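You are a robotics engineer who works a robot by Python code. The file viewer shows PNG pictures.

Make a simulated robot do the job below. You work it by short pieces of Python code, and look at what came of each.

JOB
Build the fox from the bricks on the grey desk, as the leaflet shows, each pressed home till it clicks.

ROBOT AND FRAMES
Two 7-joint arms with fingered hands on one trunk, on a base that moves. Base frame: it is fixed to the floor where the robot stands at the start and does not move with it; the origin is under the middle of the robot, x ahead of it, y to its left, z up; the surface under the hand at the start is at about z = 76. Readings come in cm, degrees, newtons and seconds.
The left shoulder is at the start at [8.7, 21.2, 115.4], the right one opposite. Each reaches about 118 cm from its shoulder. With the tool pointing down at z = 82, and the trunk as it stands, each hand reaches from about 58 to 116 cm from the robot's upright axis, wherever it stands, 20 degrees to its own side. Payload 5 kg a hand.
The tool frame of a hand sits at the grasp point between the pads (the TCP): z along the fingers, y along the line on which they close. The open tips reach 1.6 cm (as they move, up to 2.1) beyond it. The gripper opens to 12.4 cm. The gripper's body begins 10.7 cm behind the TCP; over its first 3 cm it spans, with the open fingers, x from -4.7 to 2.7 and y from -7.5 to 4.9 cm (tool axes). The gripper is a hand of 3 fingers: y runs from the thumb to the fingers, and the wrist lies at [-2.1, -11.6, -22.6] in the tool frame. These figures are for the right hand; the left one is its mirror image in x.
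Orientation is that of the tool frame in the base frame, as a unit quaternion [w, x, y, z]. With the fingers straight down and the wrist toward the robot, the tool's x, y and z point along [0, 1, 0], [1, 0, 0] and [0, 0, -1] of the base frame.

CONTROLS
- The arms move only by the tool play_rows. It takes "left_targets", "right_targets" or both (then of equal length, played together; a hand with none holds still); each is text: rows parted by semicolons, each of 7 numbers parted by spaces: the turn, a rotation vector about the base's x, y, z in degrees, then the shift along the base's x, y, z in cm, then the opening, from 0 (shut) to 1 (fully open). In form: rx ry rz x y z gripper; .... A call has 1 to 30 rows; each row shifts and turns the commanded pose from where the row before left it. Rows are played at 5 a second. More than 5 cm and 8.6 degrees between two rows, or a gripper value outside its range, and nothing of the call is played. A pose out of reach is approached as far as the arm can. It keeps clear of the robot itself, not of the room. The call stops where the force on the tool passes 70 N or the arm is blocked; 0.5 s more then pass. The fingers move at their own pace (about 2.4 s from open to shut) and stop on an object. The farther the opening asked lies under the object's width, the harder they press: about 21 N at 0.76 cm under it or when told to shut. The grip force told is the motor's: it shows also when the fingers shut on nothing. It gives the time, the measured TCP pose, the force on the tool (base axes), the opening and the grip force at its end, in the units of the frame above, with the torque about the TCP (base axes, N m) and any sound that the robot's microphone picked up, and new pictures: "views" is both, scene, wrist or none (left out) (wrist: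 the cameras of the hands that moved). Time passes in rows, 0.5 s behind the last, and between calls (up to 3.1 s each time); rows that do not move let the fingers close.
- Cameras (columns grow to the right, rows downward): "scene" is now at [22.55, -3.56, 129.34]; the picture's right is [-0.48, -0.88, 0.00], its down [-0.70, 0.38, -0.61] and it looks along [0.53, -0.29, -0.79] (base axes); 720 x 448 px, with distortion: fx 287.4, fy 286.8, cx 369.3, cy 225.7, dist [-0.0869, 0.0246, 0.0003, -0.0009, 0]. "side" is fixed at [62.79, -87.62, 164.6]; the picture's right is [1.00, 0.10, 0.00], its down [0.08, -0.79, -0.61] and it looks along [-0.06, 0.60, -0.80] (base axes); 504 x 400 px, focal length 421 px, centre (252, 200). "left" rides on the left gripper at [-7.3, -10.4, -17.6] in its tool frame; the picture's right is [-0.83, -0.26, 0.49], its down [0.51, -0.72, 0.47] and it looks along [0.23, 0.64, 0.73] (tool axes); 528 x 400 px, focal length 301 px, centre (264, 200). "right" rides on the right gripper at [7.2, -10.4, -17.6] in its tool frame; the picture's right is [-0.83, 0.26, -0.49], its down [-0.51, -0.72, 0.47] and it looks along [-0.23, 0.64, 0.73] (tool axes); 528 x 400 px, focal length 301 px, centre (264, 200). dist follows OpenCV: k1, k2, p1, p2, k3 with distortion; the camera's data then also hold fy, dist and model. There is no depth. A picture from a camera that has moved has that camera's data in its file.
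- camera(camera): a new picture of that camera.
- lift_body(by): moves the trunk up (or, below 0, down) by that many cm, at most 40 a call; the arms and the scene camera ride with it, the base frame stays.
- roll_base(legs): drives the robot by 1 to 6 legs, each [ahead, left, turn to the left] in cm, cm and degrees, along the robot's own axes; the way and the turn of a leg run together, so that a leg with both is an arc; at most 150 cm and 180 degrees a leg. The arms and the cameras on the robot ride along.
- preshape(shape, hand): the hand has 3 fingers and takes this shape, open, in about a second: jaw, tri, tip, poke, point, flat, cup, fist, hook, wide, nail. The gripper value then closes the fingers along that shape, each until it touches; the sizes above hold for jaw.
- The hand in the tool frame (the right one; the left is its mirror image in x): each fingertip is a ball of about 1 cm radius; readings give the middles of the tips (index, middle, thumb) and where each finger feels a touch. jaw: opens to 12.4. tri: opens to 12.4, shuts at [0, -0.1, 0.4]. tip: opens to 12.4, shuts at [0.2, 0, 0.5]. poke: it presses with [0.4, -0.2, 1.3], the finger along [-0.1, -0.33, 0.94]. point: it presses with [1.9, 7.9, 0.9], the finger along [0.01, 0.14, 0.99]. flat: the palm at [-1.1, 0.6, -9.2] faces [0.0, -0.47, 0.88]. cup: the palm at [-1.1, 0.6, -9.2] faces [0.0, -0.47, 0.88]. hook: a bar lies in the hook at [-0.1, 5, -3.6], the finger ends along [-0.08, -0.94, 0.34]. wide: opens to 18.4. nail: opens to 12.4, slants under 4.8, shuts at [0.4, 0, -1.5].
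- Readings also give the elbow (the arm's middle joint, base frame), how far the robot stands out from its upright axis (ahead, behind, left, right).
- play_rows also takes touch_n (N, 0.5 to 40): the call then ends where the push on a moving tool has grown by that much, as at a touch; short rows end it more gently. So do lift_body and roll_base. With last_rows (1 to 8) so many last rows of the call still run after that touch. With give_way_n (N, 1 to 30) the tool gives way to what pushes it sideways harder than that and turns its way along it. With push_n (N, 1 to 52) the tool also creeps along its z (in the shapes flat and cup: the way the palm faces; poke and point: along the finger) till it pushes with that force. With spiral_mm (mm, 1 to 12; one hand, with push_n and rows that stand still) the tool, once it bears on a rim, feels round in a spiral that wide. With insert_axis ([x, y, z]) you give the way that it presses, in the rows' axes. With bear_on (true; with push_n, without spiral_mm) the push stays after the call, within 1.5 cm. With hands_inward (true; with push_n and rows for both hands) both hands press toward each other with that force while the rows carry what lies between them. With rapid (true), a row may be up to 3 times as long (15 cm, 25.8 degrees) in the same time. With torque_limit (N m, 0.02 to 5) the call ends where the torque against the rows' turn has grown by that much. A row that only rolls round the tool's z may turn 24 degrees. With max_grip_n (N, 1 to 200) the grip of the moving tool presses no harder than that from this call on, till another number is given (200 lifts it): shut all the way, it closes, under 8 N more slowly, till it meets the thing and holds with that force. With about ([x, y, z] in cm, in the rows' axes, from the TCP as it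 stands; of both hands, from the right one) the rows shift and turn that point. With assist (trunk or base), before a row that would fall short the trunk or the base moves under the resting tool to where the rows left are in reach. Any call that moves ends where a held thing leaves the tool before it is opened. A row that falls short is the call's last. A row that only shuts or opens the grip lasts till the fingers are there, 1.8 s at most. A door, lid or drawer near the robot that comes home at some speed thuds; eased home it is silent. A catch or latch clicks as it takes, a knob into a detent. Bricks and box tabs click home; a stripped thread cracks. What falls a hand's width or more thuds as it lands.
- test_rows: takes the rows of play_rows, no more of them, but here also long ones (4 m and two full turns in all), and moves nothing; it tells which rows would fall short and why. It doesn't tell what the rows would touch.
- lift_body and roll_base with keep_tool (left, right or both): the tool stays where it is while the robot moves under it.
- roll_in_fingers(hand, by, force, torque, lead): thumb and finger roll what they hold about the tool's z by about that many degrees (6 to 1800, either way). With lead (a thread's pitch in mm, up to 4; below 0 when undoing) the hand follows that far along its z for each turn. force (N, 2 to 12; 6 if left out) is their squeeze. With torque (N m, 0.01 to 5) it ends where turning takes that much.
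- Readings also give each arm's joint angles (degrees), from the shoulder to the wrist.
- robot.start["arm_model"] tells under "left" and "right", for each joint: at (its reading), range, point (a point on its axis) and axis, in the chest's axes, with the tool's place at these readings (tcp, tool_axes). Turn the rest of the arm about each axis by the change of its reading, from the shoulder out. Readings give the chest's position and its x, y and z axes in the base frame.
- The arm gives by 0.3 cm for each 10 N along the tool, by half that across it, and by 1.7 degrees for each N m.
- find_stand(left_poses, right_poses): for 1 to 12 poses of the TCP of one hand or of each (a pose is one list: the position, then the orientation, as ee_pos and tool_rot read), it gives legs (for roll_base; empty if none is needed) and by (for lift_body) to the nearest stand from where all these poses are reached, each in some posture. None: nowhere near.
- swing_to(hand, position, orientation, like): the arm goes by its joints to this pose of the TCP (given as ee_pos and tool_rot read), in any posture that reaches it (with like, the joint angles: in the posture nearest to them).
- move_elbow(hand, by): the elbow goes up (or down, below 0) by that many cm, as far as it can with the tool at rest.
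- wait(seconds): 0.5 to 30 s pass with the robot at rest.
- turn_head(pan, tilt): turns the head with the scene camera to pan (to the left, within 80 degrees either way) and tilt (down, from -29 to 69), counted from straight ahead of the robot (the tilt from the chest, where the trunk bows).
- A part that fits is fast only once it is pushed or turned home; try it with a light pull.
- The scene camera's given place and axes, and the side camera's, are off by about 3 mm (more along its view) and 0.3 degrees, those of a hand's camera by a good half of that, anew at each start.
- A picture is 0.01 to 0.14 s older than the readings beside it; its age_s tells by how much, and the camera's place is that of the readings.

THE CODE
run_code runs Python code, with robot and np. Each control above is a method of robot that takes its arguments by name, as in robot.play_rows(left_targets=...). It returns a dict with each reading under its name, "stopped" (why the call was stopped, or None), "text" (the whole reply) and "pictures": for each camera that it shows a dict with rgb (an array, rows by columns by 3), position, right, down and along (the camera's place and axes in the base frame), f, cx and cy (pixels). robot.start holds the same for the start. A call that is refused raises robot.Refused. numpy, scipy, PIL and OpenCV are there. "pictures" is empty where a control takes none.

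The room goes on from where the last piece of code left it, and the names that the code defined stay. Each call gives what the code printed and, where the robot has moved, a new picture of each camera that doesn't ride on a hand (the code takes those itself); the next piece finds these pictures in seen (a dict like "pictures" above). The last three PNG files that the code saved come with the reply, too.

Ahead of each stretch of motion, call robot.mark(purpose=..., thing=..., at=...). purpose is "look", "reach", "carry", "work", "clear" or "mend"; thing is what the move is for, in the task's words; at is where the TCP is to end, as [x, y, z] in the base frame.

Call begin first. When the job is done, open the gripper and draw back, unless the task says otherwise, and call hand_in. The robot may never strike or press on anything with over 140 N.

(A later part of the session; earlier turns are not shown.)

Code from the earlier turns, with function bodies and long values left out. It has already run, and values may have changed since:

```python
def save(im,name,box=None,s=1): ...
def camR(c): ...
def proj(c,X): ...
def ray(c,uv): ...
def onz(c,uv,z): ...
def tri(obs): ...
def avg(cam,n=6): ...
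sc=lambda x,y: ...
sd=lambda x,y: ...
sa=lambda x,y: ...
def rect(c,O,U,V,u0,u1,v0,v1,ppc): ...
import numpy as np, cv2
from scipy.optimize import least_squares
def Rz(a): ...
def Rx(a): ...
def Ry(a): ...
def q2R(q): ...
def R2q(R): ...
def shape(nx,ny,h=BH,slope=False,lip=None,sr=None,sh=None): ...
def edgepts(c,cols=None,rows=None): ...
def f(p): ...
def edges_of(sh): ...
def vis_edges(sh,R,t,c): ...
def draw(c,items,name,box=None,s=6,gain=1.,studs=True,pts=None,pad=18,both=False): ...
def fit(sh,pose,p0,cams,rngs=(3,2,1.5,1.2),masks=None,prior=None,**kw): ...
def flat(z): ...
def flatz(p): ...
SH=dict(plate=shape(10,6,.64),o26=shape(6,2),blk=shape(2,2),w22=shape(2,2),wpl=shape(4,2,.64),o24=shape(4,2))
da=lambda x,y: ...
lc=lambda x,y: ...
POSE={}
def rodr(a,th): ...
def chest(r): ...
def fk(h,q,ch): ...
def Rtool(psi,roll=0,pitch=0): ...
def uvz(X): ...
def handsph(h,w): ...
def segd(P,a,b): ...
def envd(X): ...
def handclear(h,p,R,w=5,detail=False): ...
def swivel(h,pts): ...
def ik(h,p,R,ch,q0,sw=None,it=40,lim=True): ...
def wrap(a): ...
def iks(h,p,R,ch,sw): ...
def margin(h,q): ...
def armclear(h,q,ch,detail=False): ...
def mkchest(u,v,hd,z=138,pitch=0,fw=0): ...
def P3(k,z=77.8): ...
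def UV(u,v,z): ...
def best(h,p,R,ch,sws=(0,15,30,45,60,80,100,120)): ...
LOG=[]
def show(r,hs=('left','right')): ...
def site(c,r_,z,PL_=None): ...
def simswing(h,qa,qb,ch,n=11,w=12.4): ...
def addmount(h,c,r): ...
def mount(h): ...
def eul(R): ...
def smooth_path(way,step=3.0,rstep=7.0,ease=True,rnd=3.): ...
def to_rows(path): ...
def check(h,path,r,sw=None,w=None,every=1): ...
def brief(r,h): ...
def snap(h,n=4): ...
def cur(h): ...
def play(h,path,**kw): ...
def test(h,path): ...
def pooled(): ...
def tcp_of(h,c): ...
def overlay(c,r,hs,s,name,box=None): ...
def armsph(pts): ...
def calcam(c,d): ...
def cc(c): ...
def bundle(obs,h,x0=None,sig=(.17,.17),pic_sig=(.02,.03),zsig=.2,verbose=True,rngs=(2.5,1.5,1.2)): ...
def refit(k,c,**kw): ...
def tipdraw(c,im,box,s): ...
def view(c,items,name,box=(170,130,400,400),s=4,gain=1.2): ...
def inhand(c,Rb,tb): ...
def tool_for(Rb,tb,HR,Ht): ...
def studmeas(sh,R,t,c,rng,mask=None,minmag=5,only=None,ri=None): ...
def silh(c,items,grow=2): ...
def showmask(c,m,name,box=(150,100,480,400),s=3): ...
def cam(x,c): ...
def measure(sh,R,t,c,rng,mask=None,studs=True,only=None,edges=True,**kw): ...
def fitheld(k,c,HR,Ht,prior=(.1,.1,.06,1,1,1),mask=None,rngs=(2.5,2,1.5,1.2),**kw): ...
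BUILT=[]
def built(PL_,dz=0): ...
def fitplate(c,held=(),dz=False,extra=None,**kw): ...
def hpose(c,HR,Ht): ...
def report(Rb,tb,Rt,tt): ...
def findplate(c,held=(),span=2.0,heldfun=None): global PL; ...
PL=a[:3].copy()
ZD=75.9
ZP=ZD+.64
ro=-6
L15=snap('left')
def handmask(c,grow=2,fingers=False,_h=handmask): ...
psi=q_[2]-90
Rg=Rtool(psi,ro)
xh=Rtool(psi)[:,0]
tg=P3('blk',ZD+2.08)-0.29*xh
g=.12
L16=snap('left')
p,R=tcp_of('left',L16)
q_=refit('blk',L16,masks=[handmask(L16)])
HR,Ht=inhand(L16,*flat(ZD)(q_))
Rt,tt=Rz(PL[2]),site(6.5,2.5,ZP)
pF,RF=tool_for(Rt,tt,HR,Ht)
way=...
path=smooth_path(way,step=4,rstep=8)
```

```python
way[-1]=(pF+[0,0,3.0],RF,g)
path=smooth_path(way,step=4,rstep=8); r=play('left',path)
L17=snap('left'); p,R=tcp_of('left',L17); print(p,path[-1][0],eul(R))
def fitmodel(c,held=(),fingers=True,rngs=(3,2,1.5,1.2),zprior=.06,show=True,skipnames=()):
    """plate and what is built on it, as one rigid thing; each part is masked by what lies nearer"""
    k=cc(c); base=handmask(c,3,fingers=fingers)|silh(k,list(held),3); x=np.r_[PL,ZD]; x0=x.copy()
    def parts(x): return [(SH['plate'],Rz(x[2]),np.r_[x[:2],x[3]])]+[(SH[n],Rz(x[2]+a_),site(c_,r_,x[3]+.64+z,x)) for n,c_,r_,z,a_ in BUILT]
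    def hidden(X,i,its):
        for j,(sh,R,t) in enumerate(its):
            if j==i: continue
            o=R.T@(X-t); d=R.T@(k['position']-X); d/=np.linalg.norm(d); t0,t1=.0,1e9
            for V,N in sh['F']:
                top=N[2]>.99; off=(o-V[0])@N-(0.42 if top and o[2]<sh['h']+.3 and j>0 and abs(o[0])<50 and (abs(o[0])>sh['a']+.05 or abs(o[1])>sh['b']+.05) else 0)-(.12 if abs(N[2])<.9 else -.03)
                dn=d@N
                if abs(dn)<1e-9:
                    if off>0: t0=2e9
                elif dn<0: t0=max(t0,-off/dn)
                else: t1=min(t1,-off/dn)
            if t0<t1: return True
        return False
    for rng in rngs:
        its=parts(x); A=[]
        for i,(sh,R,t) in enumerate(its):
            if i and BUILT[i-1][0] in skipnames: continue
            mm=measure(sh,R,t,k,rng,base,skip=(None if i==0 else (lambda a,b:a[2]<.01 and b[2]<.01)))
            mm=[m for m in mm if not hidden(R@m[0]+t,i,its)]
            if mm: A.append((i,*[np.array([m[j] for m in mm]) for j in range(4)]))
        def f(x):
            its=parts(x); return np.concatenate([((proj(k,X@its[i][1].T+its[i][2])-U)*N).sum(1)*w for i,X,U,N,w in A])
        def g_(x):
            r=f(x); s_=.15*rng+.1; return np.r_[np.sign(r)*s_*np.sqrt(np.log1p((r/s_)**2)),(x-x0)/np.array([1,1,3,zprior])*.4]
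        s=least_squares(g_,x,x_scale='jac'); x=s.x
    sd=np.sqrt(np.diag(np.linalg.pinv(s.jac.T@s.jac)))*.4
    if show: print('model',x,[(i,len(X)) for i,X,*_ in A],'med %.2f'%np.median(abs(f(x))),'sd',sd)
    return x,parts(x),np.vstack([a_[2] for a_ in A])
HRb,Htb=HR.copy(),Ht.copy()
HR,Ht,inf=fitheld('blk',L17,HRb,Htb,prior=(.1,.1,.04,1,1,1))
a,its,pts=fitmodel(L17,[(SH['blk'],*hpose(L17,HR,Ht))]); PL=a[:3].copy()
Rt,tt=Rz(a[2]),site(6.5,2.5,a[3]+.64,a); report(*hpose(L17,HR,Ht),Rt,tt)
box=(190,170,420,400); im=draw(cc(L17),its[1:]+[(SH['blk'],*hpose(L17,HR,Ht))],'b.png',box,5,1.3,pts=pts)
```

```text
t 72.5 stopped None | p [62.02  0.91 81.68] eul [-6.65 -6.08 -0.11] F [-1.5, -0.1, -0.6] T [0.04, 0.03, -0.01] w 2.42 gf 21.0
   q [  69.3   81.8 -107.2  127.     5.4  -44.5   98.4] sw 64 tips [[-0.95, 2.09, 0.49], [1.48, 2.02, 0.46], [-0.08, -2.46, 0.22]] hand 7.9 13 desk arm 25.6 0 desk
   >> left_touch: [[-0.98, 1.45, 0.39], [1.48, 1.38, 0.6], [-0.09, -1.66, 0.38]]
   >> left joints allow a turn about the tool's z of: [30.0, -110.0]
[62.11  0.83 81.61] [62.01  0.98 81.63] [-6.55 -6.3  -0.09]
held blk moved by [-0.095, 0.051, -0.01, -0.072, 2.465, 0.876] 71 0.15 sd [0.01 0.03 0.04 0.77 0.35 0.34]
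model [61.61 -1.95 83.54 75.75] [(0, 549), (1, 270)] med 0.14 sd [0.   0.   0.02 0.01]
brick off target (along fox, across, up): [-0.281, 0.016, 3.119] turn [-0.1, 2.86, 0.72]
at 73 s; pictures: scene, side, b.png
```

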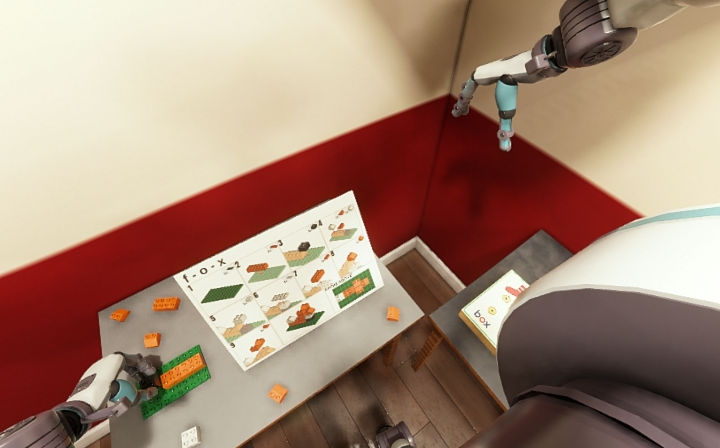

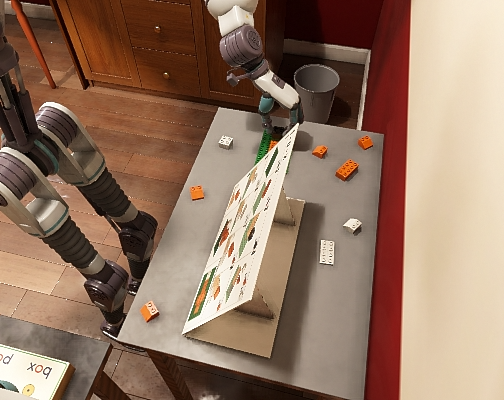

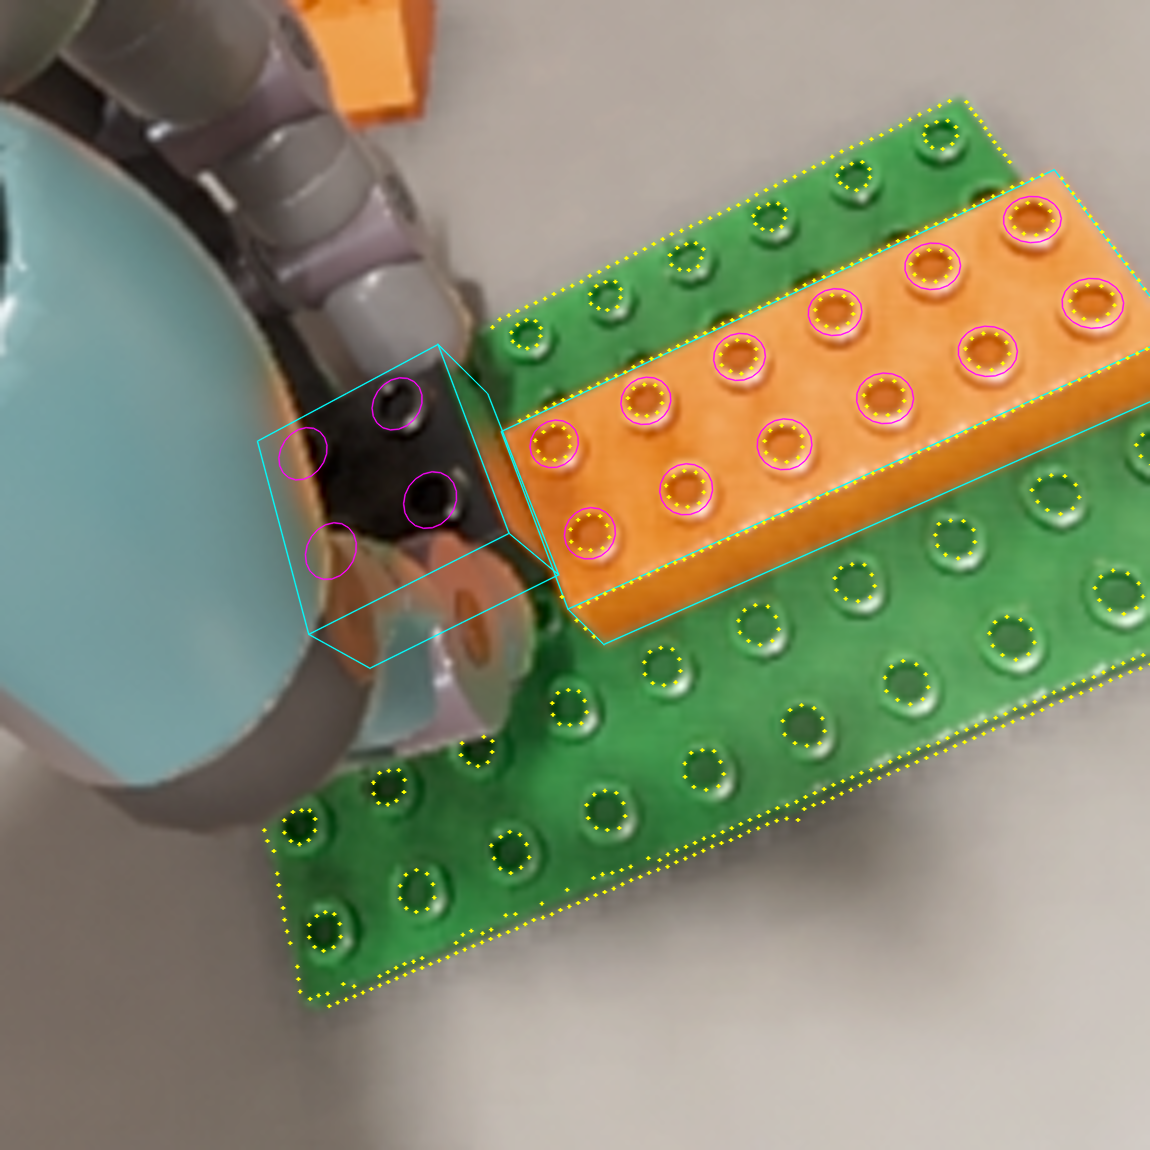

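```python
box=(235,225,315,305)
ims=[draw(cc(c),[(SH['blk'],*hpose(c,HRb,Htb))],None,box,10,gn) for c,gn in ((L16,1.7),(L17,2.0))]
ims2=[draw(cc(L17),[],None,box,10,2.0),draw(cc(L17),[(SH['blk'],*hpose(L17,HR,Ht))],None,box,10,2.0,pts=inf['pts'][0])]
save(np.vstack([np.hstack(ims),np.hstack(ims2)]),'a.png')
```

```text
at 73 s; pictures: a.png
```

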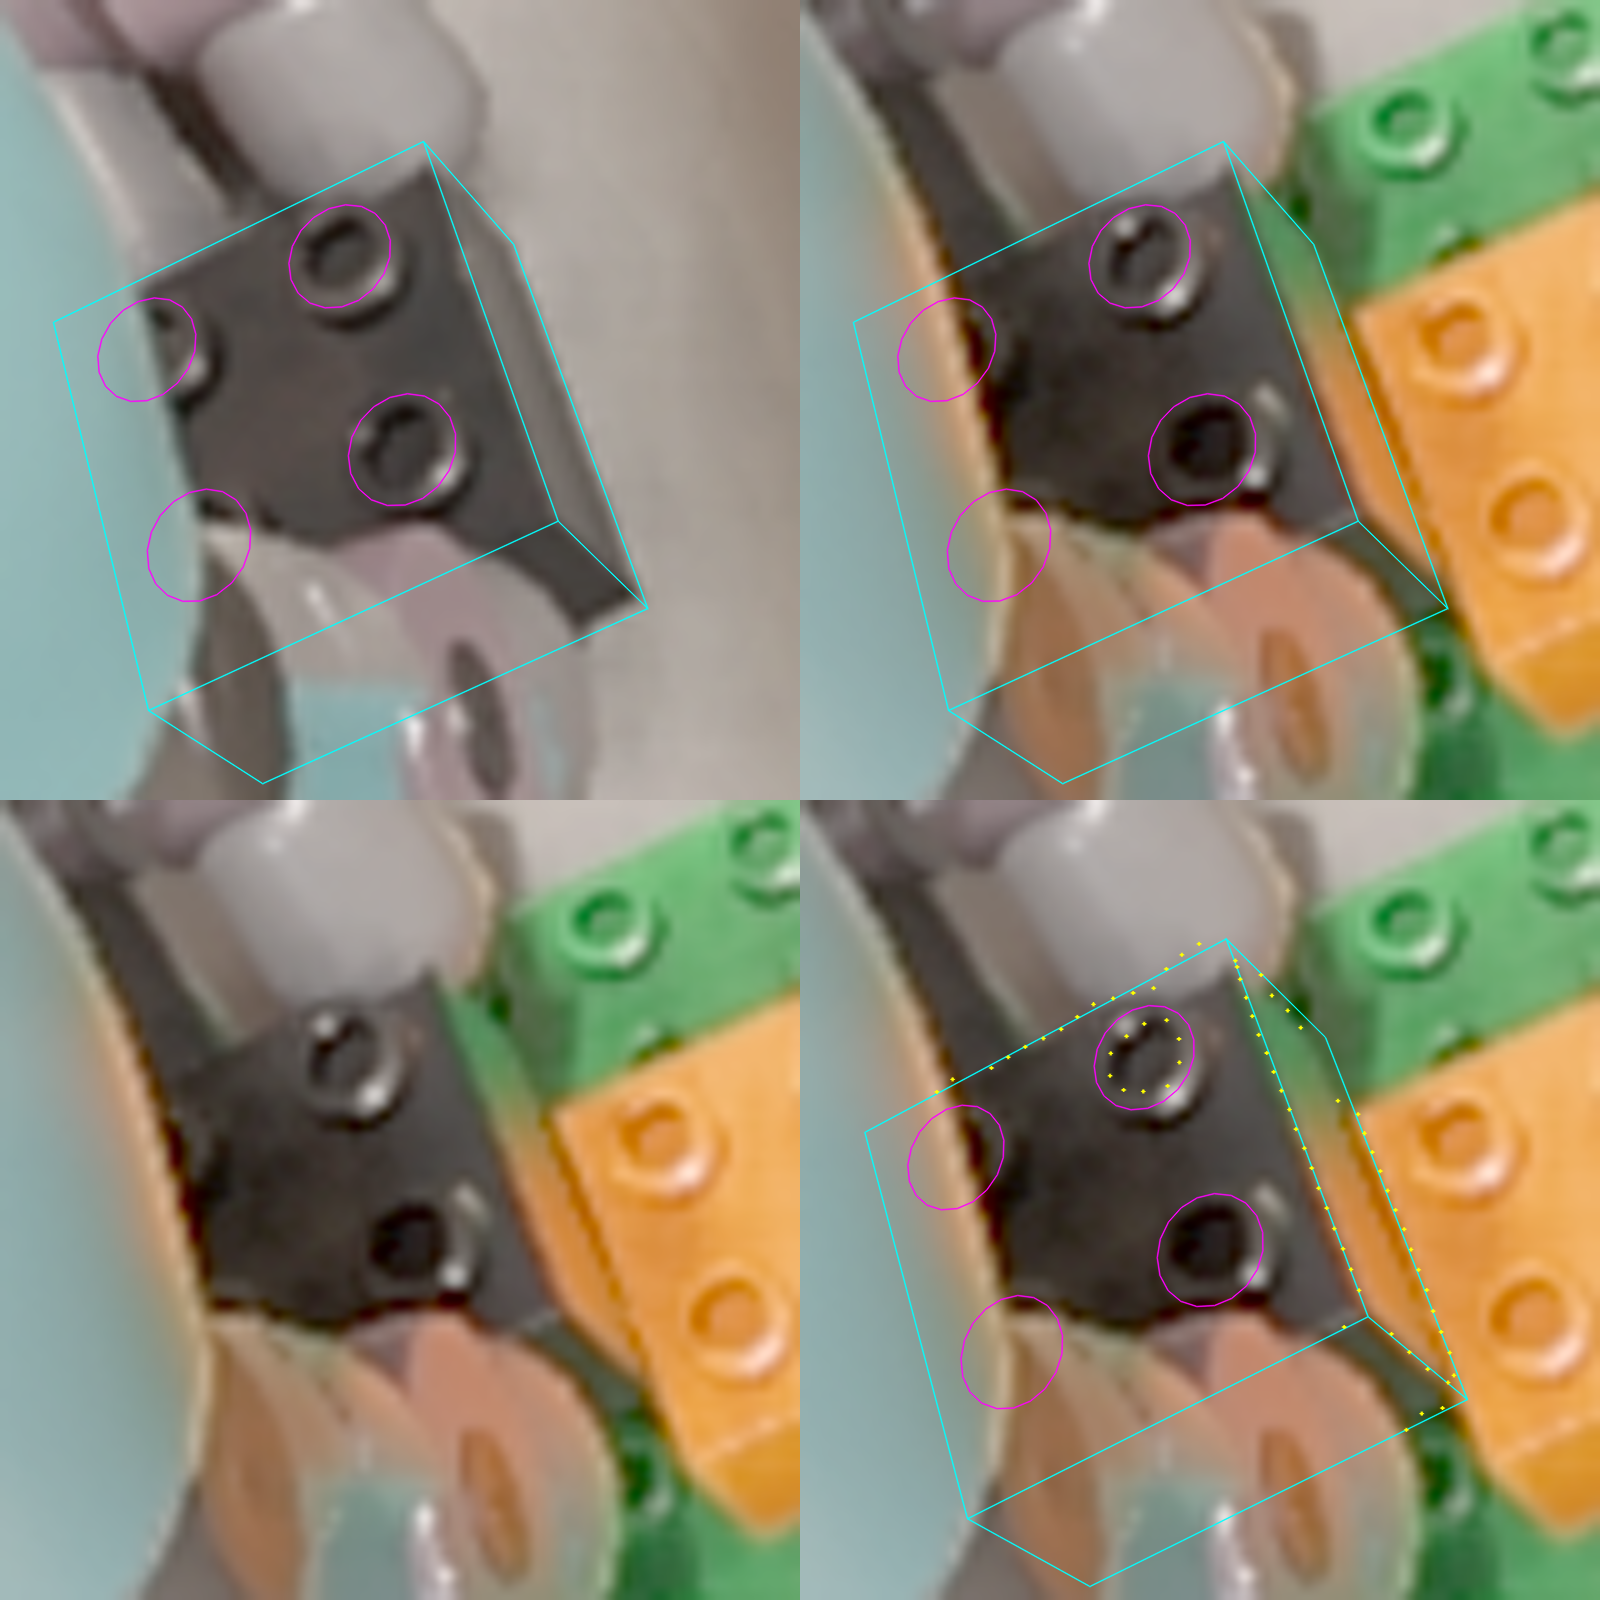

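```python
ZD=75.8; ZP=ZD+.64
q_=refit('blk',L16,masks=[handmask(L16)]); HR,Ht=inhand(L16,*flat(ZD)(q_)); print(Ht)
report(*hpose(L17,HR,Ht),Rt,tt)
pF,RF=tool_for(Rt,tt,HR,Ht); e1=Rz(PL[2])[:,0]
path=smooth_path([(p,R,g),(pF+e1*.22+[0,0,2.6],RF,g),(pF+e1*.15+[0,0,.75],RF,g)],step=.9,rnd=1.5); r=play('left',path)
L18=snap('left'); p,R=tcp_of('left',L18); print(p,path[-1][0],eul(R))
a,its,pts=fitmodel(L18,[(SH['blk'],*hpose(L18,HR,Ht))]); PL=a[:3].copy()
Rt,tt=Rz(a[2]),site(6.5,2.5,a[3]+.64,a); report(*hpose(L18,HR,Ht),Rt,tt)
box=(225,215,345,335); im=draw(cc(L18),its[1:]+[(SH['blk'],*hpose(L18,HR,Ht))],'b.png',box,7,1.6,both=True)
```

```text
blk [ 72.42 -59.56  -0.15] was [ 72.41 -59.57  -0.03] 76 0.17 [0.01 0.01 0.31]
[ 0.51 -0.09  2.15]
brick off target (along fox, across, up): [-0.115, -0.093, 3.027] turn [-0.04, 0.4, -0.2]
t 73.8 stopped None | p [61.81  1.13 79.4 ] eul [-6.09 -5.52  0.03] F [0.0, -0.2, 0.2] T [0.0, 0.01, -0.03] w 2.41 gf 21.0
   q [  67.2   80.  -107.2  124.9    2.8  -44.9  100.7] sw 63 tips [[-0.95, 2.09, 0.49], [1.48, 2.02, 0.46], [-0.08, -2.46, 0.22]] hand 5.6 13 desk arm 23.5 0 desk
   >> left_touch: [[-0.91, 1.46, 0.48], [1.48, 1.35, 0.49], [-0.03, -1.71, 0.46]]
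   >> left joints allow a turn about the tool's z of: [40.0, -110.0]
[61.93  1.19 79.41] [62.05  1.09 79.33] [-6.12 -5.5  -0.02]
model [61.53 -1.92 83.48 75.83] [(0, 547), (1, 277)] med 0.15 sd [0.   0.   0.02 0.01]
brick off target (along fox, across, up): [0.232, 0.052, 0.753] turn [0.04, -0.41, 0.29]
at 74 s; pictures: scene, side, b.png
```

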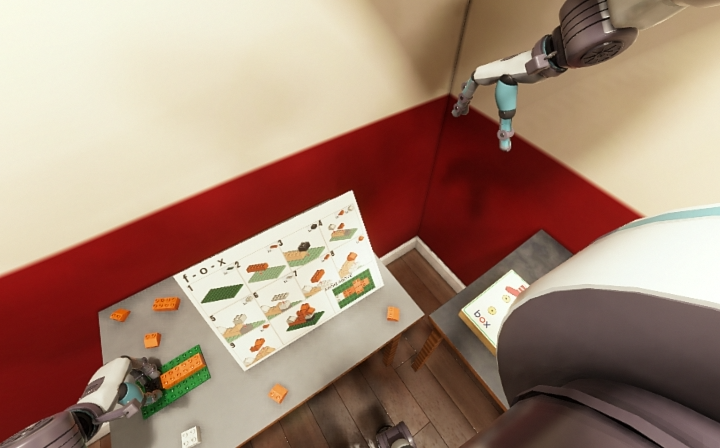

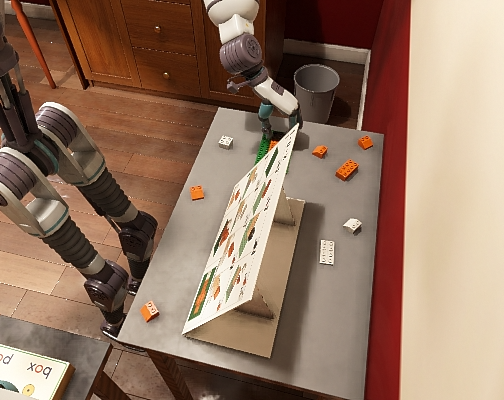

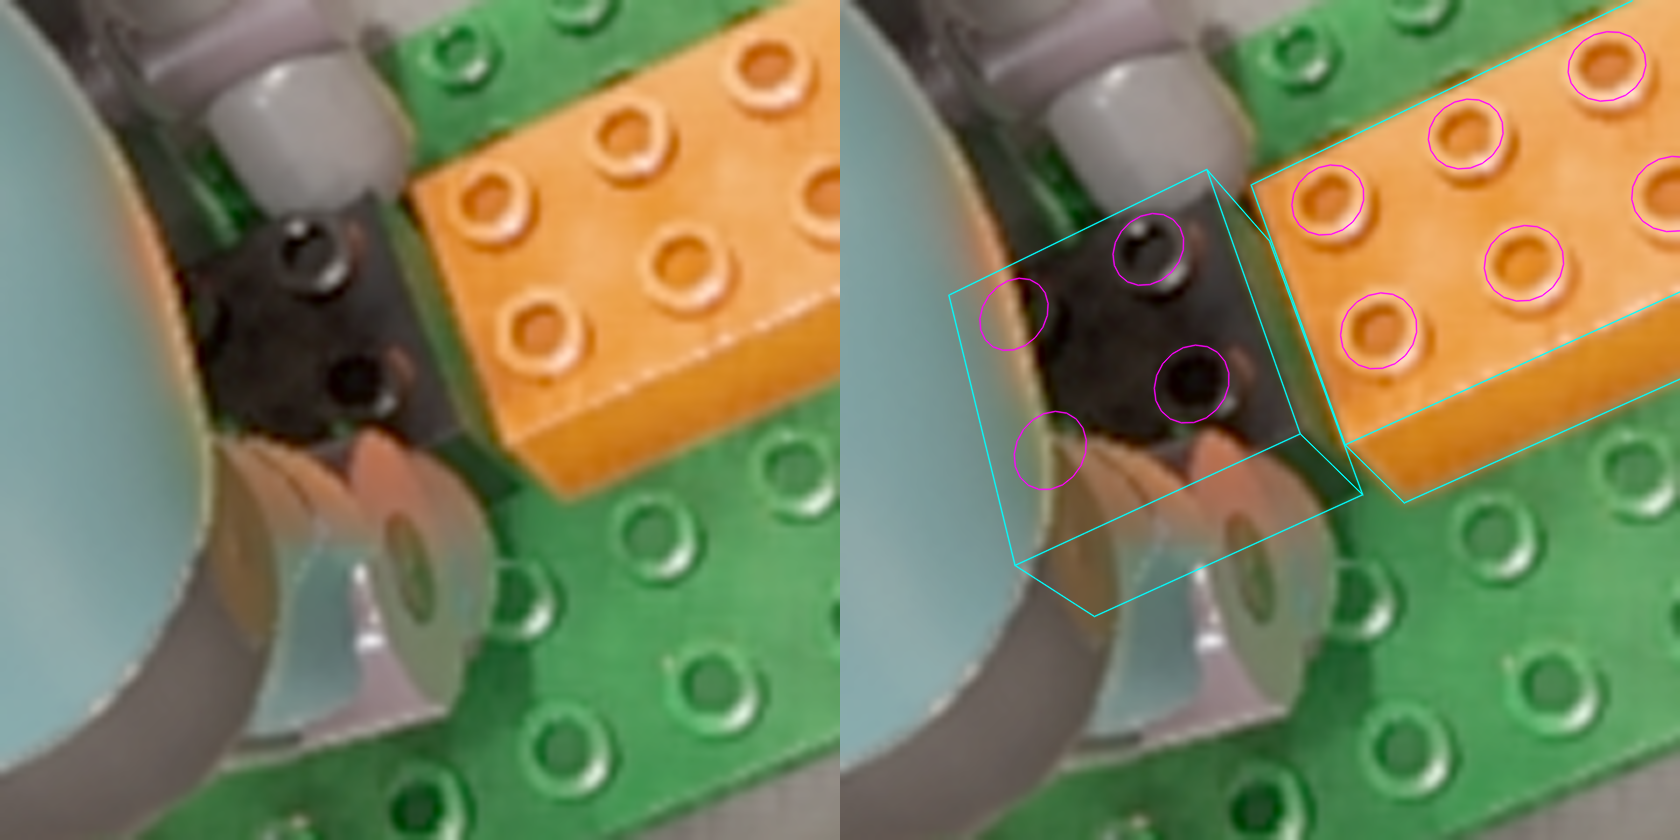

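```python
pF,RF=tool_for(Rt,tt,HR,Ht); RF=Rtool(eul(RF)[0],eul(R)[1]*.5+eul(RF)[1]*.5,0); pF=tt-RF@Ht; pF+=e1*.02; print(pF-p)
robot.mark(purpose='work',thing='black 2x2 brick',at=pF.round(1).tolist())
path=[(p,R,g)]+[(pF+[0,0,z],RF,g) for z in (.7,.62,.5,.35,.2,.05,-.1,-.25,-.4,-.55,-.7,-.85,-1.0,-1.15)]
r=play('left',path,touch_n=24)
L19=snap('left'); p,R=tcp_of('left',L19); print(p-pF,eul(R))
a,its,pts=fitmodel(L19,[(SH['blk'],*hpose(L19,HR,Ht))]); PL=a[:3].copy()
Rt,tt=Rz(a[2]),site(6.5,2.5,a[3]+.64,a); report(*hpose(L19,HR,Ht),Rt,tt)
box=(225,215,345,335); im=draw(cc(L19),its[1:]+[(SH['blk'],Rt,tt)],'b.png',box,7,1.6,both=True)
```

```text
[ 0.03 -0.21 -0.75]
t 77.2 stopped stopped in row 14 (left hand): the force on the tool changed by as much as was asked; the commanded pose now lies on the row's line, as far along as the tool got | p [62.04  0.97 78.72] eul [-6.67 -5.86  0.31] F [-0.5, -1.1, 3.1] T [0.01, 0.02, 0.05] w 2.43 gf 20.7
   q [  66.1   79.4 -106.6  124.     2.2  -43.9  101. ] sw 63 tips [[-0.91, 1.97, 0.58], [1.47, 2.04, 0.41], [0.01, -2.47, 0.45]] hand 4.9 13 desk arm 22.8 0 desk
   >> left_touch: [[-0.92, 1.33, 0.54], [1.53, 1.38, 0.44], [-0.04, -1.87, 0.4]]
   >> left joints allow a turn about the tool's z of: [50.0, -110.0]
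   >> stopped in row 14 (left hand): the force on the tool changed by as much as was asked; the commanded pose now lies on the row's line, as far along as the tool got
[0.1  0.02 0.01] [-6.58 -5.88  0.1 ]
model [61.58 -1.84 83.93 75.81] [(0, 547), (1, 254)] med 0.17 sd [0.   0.   0.02 0.01]
brick off target (along fox, across, up): [-0.033, -0.079, 0.029] turn [0.16, -0.03, -0.62]
at 77 s; pictures: scene, side, b.png
```

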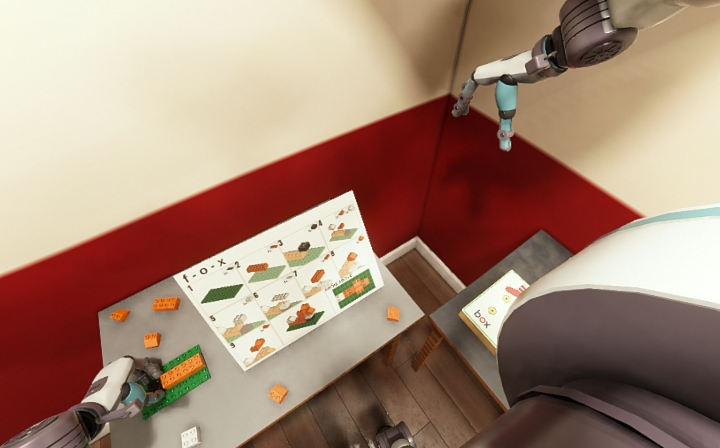

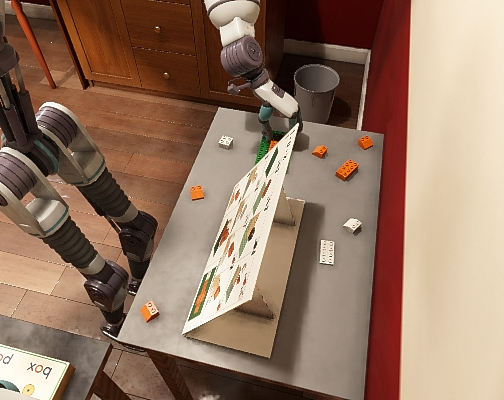

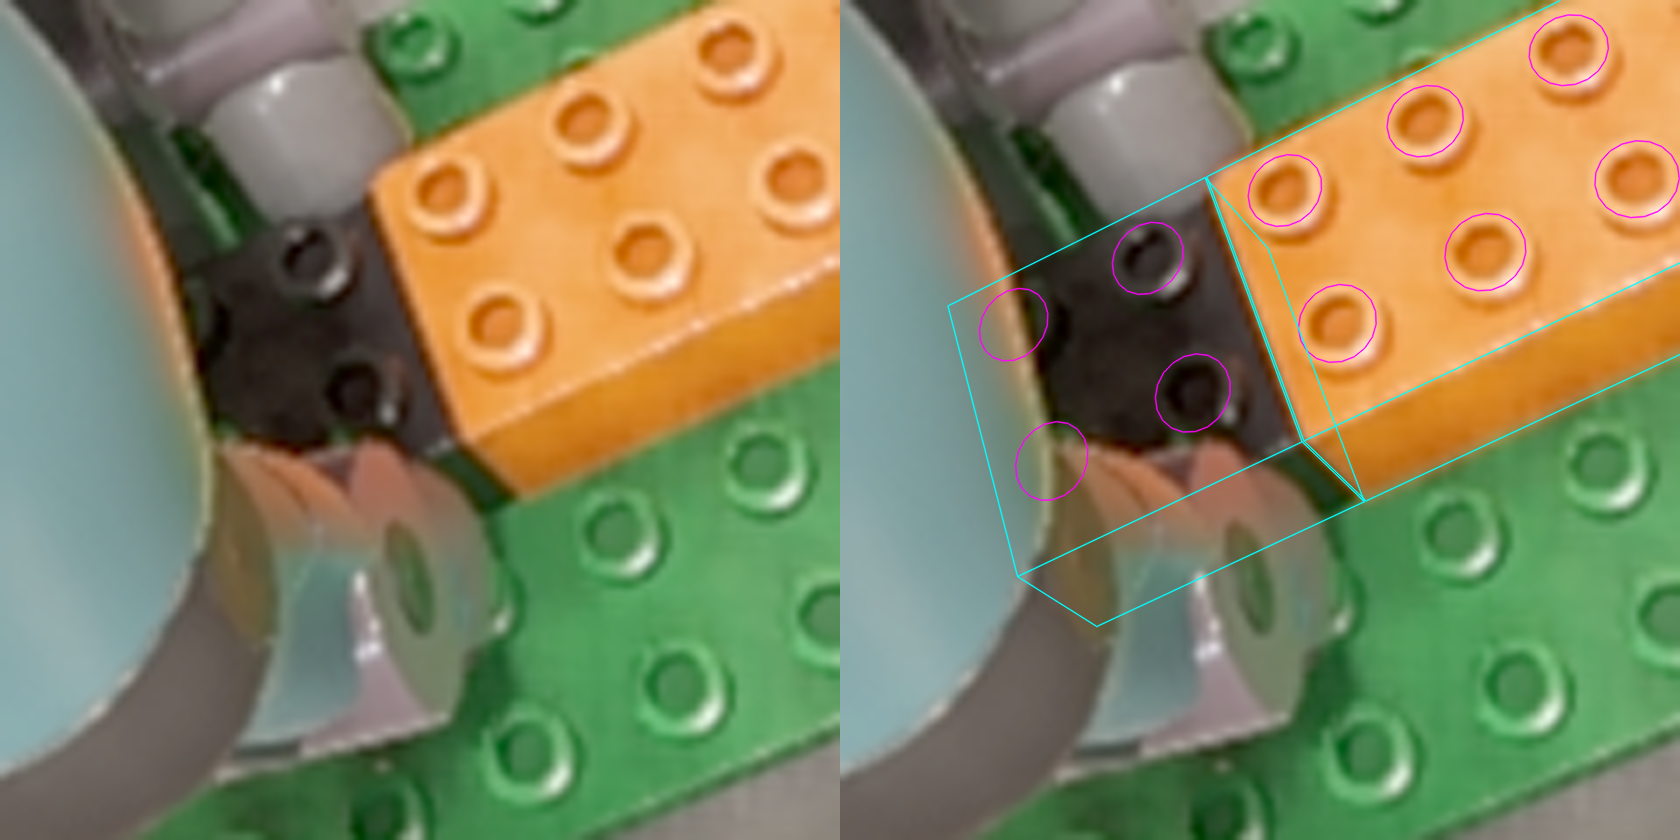

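```python
def toppress(h,p,R,g0,target,psi,F,gp=.03,gopen=.35,rise=None,xoff=.28,n=7):
    """let go, bring the tips over target (stud top centre), press with F"""
    Rp=Rtool(psi,0); xh=Rp[:,0]*(1 if h=='left' else -1); pt=target+[0,0,1.6]-xoff*xh
    rows=to_rows([(p,R,g0),(p+[0,0,.08],R,gopen-.04),(p+[0,0,.2],R,gopen)])
    rows+=to_rows(smooth_path([(p+[0,0,.2],R,gopen),(np.r_[p[:2],pt[2]+.5],R,gopen),(pt+[0,0,.75],Rp,gp+.1),(pt+[0,0,.35],Rp,gp)],step=1.3,rnd=1.5))
    r=robot.play_rows(**{h+'_targets':'; '.join(rows)}); brief(r,h)
    return pt,Rp
def push(h,F,g,n=7):
    r=robot.play_rows(**{h+'_targets':'; '.join(['0 0 0 0 0 0 %.3f'%g]*n)},push_n=F); brief(r,h); return r
pt,Rp=toppress('left',p,R,g,tt+[0,0,.1+1.92+.36],PL[2]-90,35)
L20=snap('left'); p,R=tcp_of('left',L20); print(p-pt)
a,its,pts=fitmodel(L20,[(SH['blk'],Rt,tt)]); PL=a[:3].copy()
Rt,tt=Rz(a[2]),site(6.5,2.5,a[3]+.64,a)
box=(225,215,345,335); im=draw(cc(L20),its[1:]+[(SH['blk'],Rt,tt)],'b.png',box,7,1.6,both=True)
print(Rz(-PL[2])@(p-tt))
```

```text
t 80.4 stopped None | p [61.75  0.99 80.75] eul [-6.16 -0.08 -0.09] F [0.0, 0.4, -0.1] T [0.01, 0.01, 0.03] w 0.79 gf 6.6
   q [  67.2   79.  -105.7  127.5    5.5  -52.7   95.8] sw 66 tips [[-0.88, 1.18, 0.53], [1.6, 1.16, 0.52], [0.01, -1.53, 0.34]] hand 7.2 13 desk arm 24.8 0 desk
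   >> left joints allow a turn about the tool's z of: [40.0, -100.0]
[-0.12 -0.04  0.23]
model [61.52 -1.84 83.95 75.85] [(0, 567), (1, 247)] med 0.15 sd [0.   0.   0.03 0.01]
[-0.33  0.05  4.18]
at 80 s; pictures: scene, side, b.png
```

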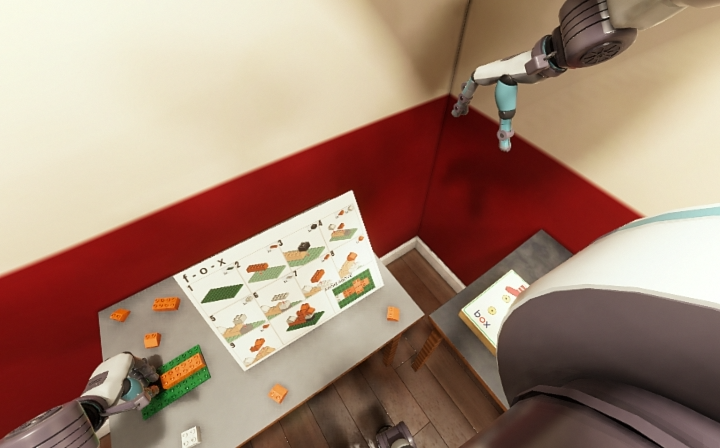

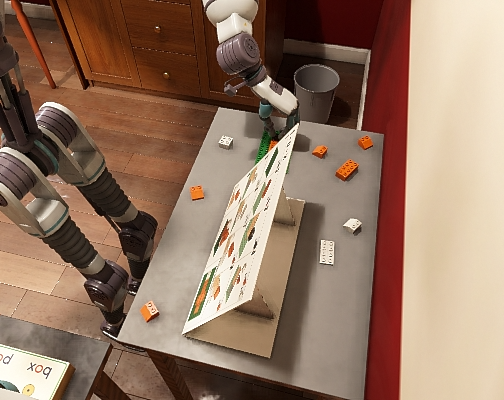

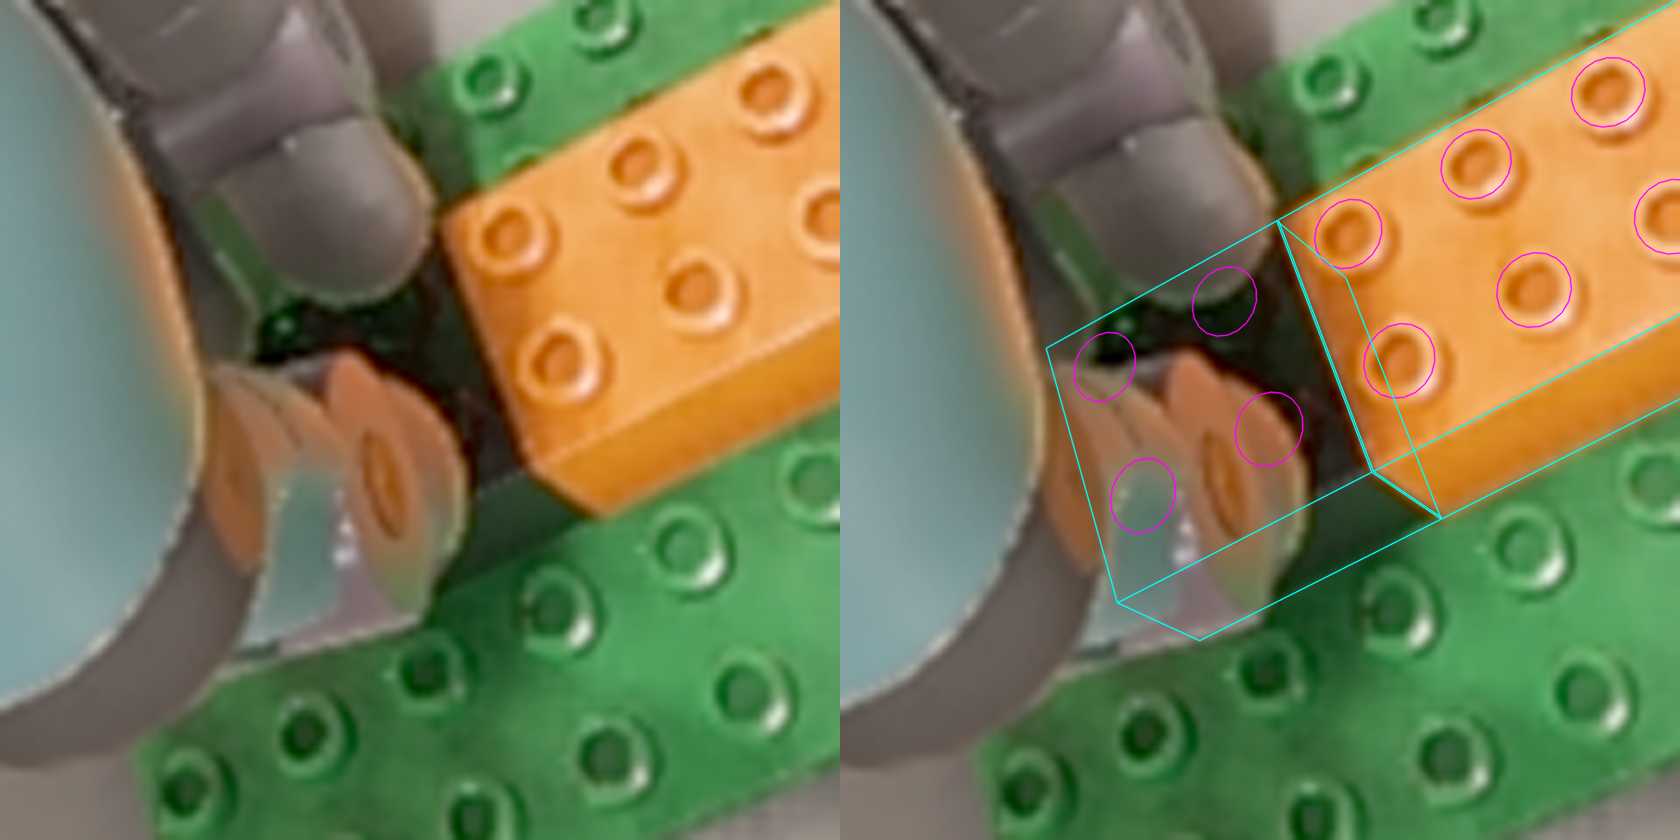

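```python
r=push('left',38,.03)
L21=snap('left'); p,R=tcp_of('left',L21)
a,its,pts=fitmodel(L21,[(SH['blk'],Rt,tt)]); PL=a[:3].copy()
Rt,tt=Rz(a[2]),site(6.5,2.5,a[3]+.64,a); print(Rz(-PL[2])@(p-tt))
box=(225,215,345,335); im=draw(cc(L21),its[1:]+[(SH['blk'],Rt,tt)],'b.png',box,7,1.6,both=True)
print(LOG[-3]['text'][-400:])
```

```text
t 82.3 stopped None | p [62.05  0.97 80.23] eul [-6.   -0.28 -0.83] F [1.7, 3.6, 35.2] T [-0.03, -0.09, 0.14] w 0.71 gf 8.9
   q [  66.2   78.4 -105.2  126.7    4.   -52.5   96.9] sw 66 tips [[-0.83, 0.95, 0.37], [1.54, 0.85, 0.25], [0.07, -1.19, 0.31]] hand 6.7 13 desk arm 24.3 0 desk
   >> left_mean force: [2.19, 2.78, 27.97]
   >> left_touch: [[-0.66, 0.89, 1.21], [1.0, 0.33, 1.24], [0.3, -1.29, 1.34]]
   >> right_mean force: [0.06, -0.19, 0.11]
   >> left joints allow a turn about the tool's z of: [40.0, -110.0]
   >> heard: click
model [61.49 -1.74 84.   75.84] [(0, 582), (1, 250)] med 0.17 sd [0.   0.   0.03 0.01]
[-0.4  -0.21  3.71]
, y, heading: [10.58, -23.94, -14.3]
stands out: [57.2, 26.0, 76.0, 62.1]
chest position: [10.85, -23.66, 136.75]
chest axes: [[0.9517, -0.2408, -0.1906], [0.2453, 0.9694, -0.0001], [0.1848, -0.0467, 0.9817]]
head pan, tilt: [-28.5, 52.6]
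stopped in row 14 (left hand): the force on the tool changed by as much as was asked; the commanded pose now lies on the row's line, as far along as the tool got
at 82 s; pictures: scene, side, b.png
```

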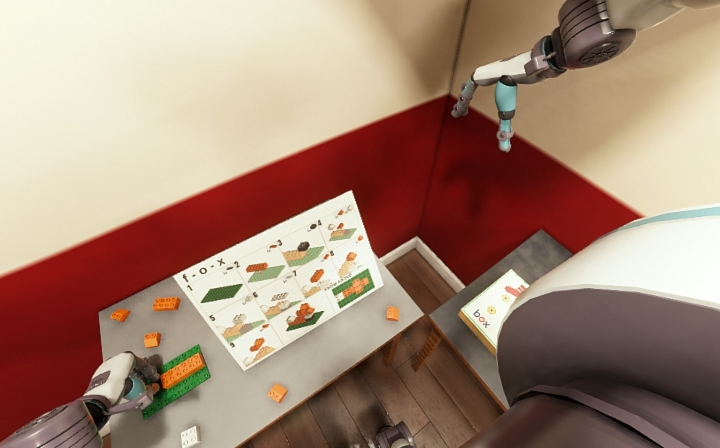

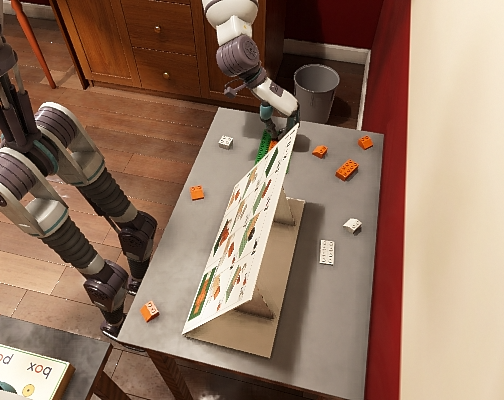

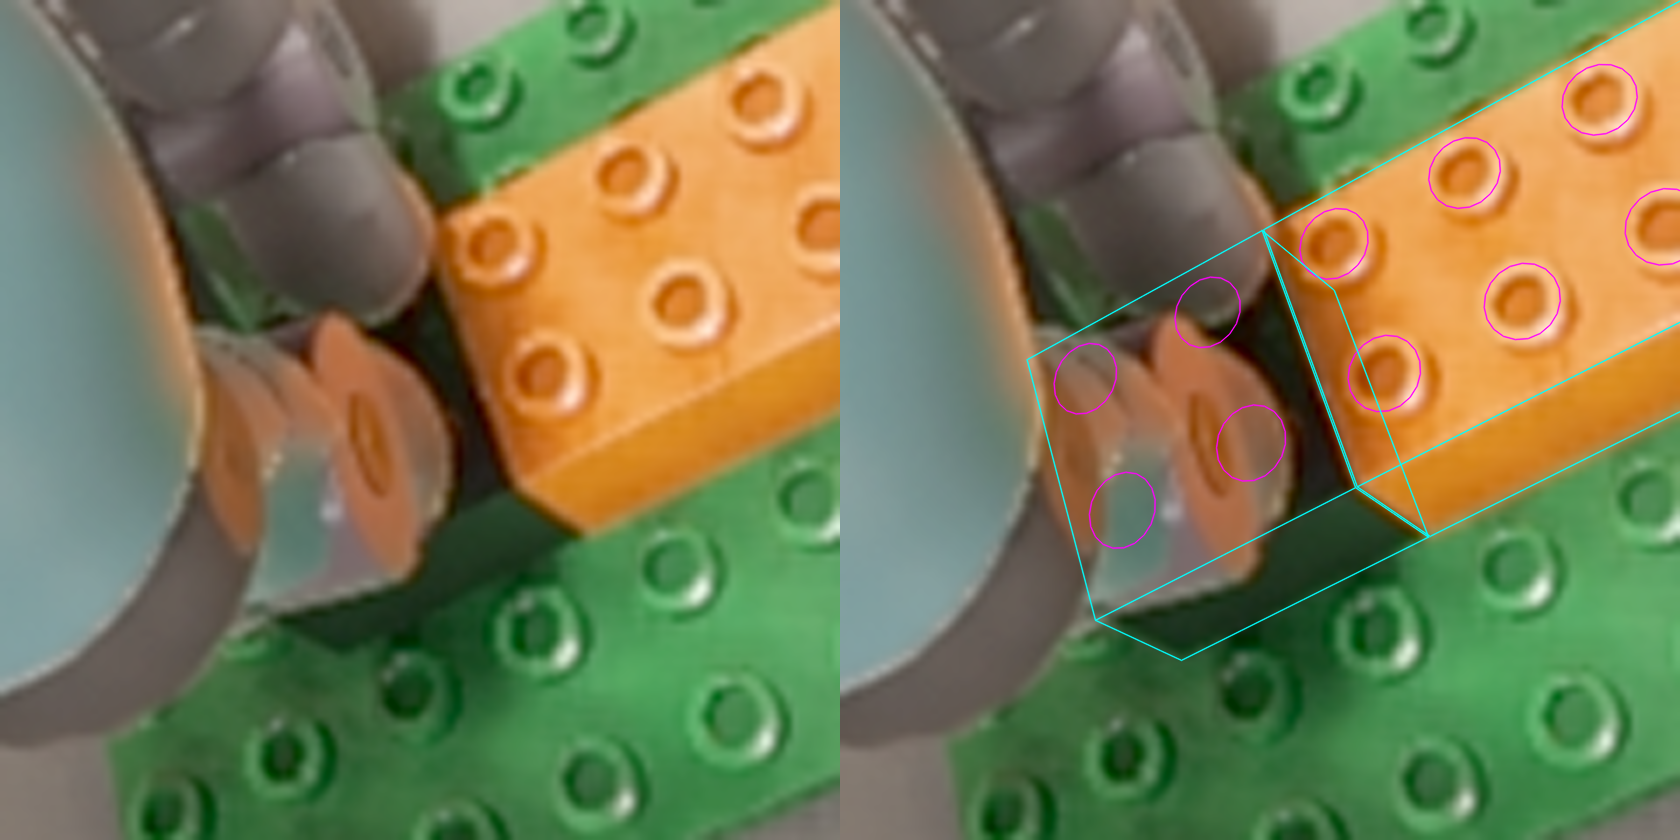

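```python
BUILT.append(('blk',6.5,2.5,0,0))
def cmdpose(h):
    """where the aim lies after a press: under the tool by force/26"""
    p,R=cur(h); return p-[0,0,max(0,LOG[-1][h+'_contact_force'][2])/24.],R
p,R=cmdpose('left'); R=Rtool(PL[2]-90,0)
robot.mark(purpose='reach',thing='white slope',at=P3('wsl',77.7).round(1).tolist())
way=[(p,R,.03),(p+[0,0,4.5],R,.05),(UV(70,8,90),Rtool(22,3),.4)]
path=smooth_path(way,step=3); check('left',path,LOG[-1],every=3); r=play('left',path)
r=robot.preshape(shape='tip',hand='left'); brief(r,'left')
L22=snap('left'); p,R=tcp_of('left',L22); print(p,path[-1][0],eul(R))
view(L22,[(SH[k],*flat(ZD)(POSE[k])) for k in ('wsl','o24','slC','slD','wpl')],'b.png',box=(0,0,528,400),s=2.5)
overlay(avg('side'),LOG[-1],['left'],7,'a.png',(220,0,400,160))
```

```text
0 [61.2  9.7 78.7] [-6.  0.  0.] g0.03 True [  63   77 -102  125    4  -52   97] sw66 hand 5.1 11 desk arm 22.9 0 desk
3 [61.9  9.6 82.4] [-4.  0.  0.] g0.07 True [  77   78 -114  128    8  -55   98] sw66 hand 8.8 11 desk arm 25.4 0 leaflet
6 [67.1  8.6 87.8] [13.  2.  0.] g0.28 True [ 103   69 -132  128   23  -69  111] sw66 hand 8.7 8 leaflet arm 20.2 0 leaflet
9 [70.  8. 90.] [22.  3.  0.] g0.40 True [ 107   64 -133  126   32  -75  117] sw66 hand 5.6 8 leaflet arm 17.5 0 leaflet
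t 84.8 stopped None | p [70.27 -1.9  90.01] eul [22.01  2.86 -0.14] F [0.0, -0.5, 0.4] T [0.0, 0.01, 0.02] w 4.9 gf 0.0
   q [ 74.8  69.7 -95.2 126.9  27.6 -82.9 104.9] sw 82 tips [[-0.91, 3.43, 0.47], [1.52, 3.36, 0.46], [0.06, -3.54, 0.25]] hand 5.6 8 leaflet arm 17.6 0 leaflet
   >> left joints allow a turn about the tool's z of: [260.0, -70.0]
t 85.7 stopped None | p [70.25 -1.9  89.98] eul [21.85  2.96 -0.08] F [0.2, 0.5, -0.4] T [-0.02, 0.0, -0.03] w 10.99 gf 0.0
   q [ 74.8  69.7 -95.2 126.9  27.5 -82.9 104.9] sw 82 tips [[-0.06, 6.97, 0.33], [1.25, -0.42, -5.43], [0.02, -7.17, 0.16]] hand 5.6 8 leaflet arm 17.6 0 leaflet
[70.1  -1.91 90.03] [70.43 -1.88 90.  ] [21.96  2.91  0.01]
at 88 s; pictures: scene, side, b.png, a.png
```

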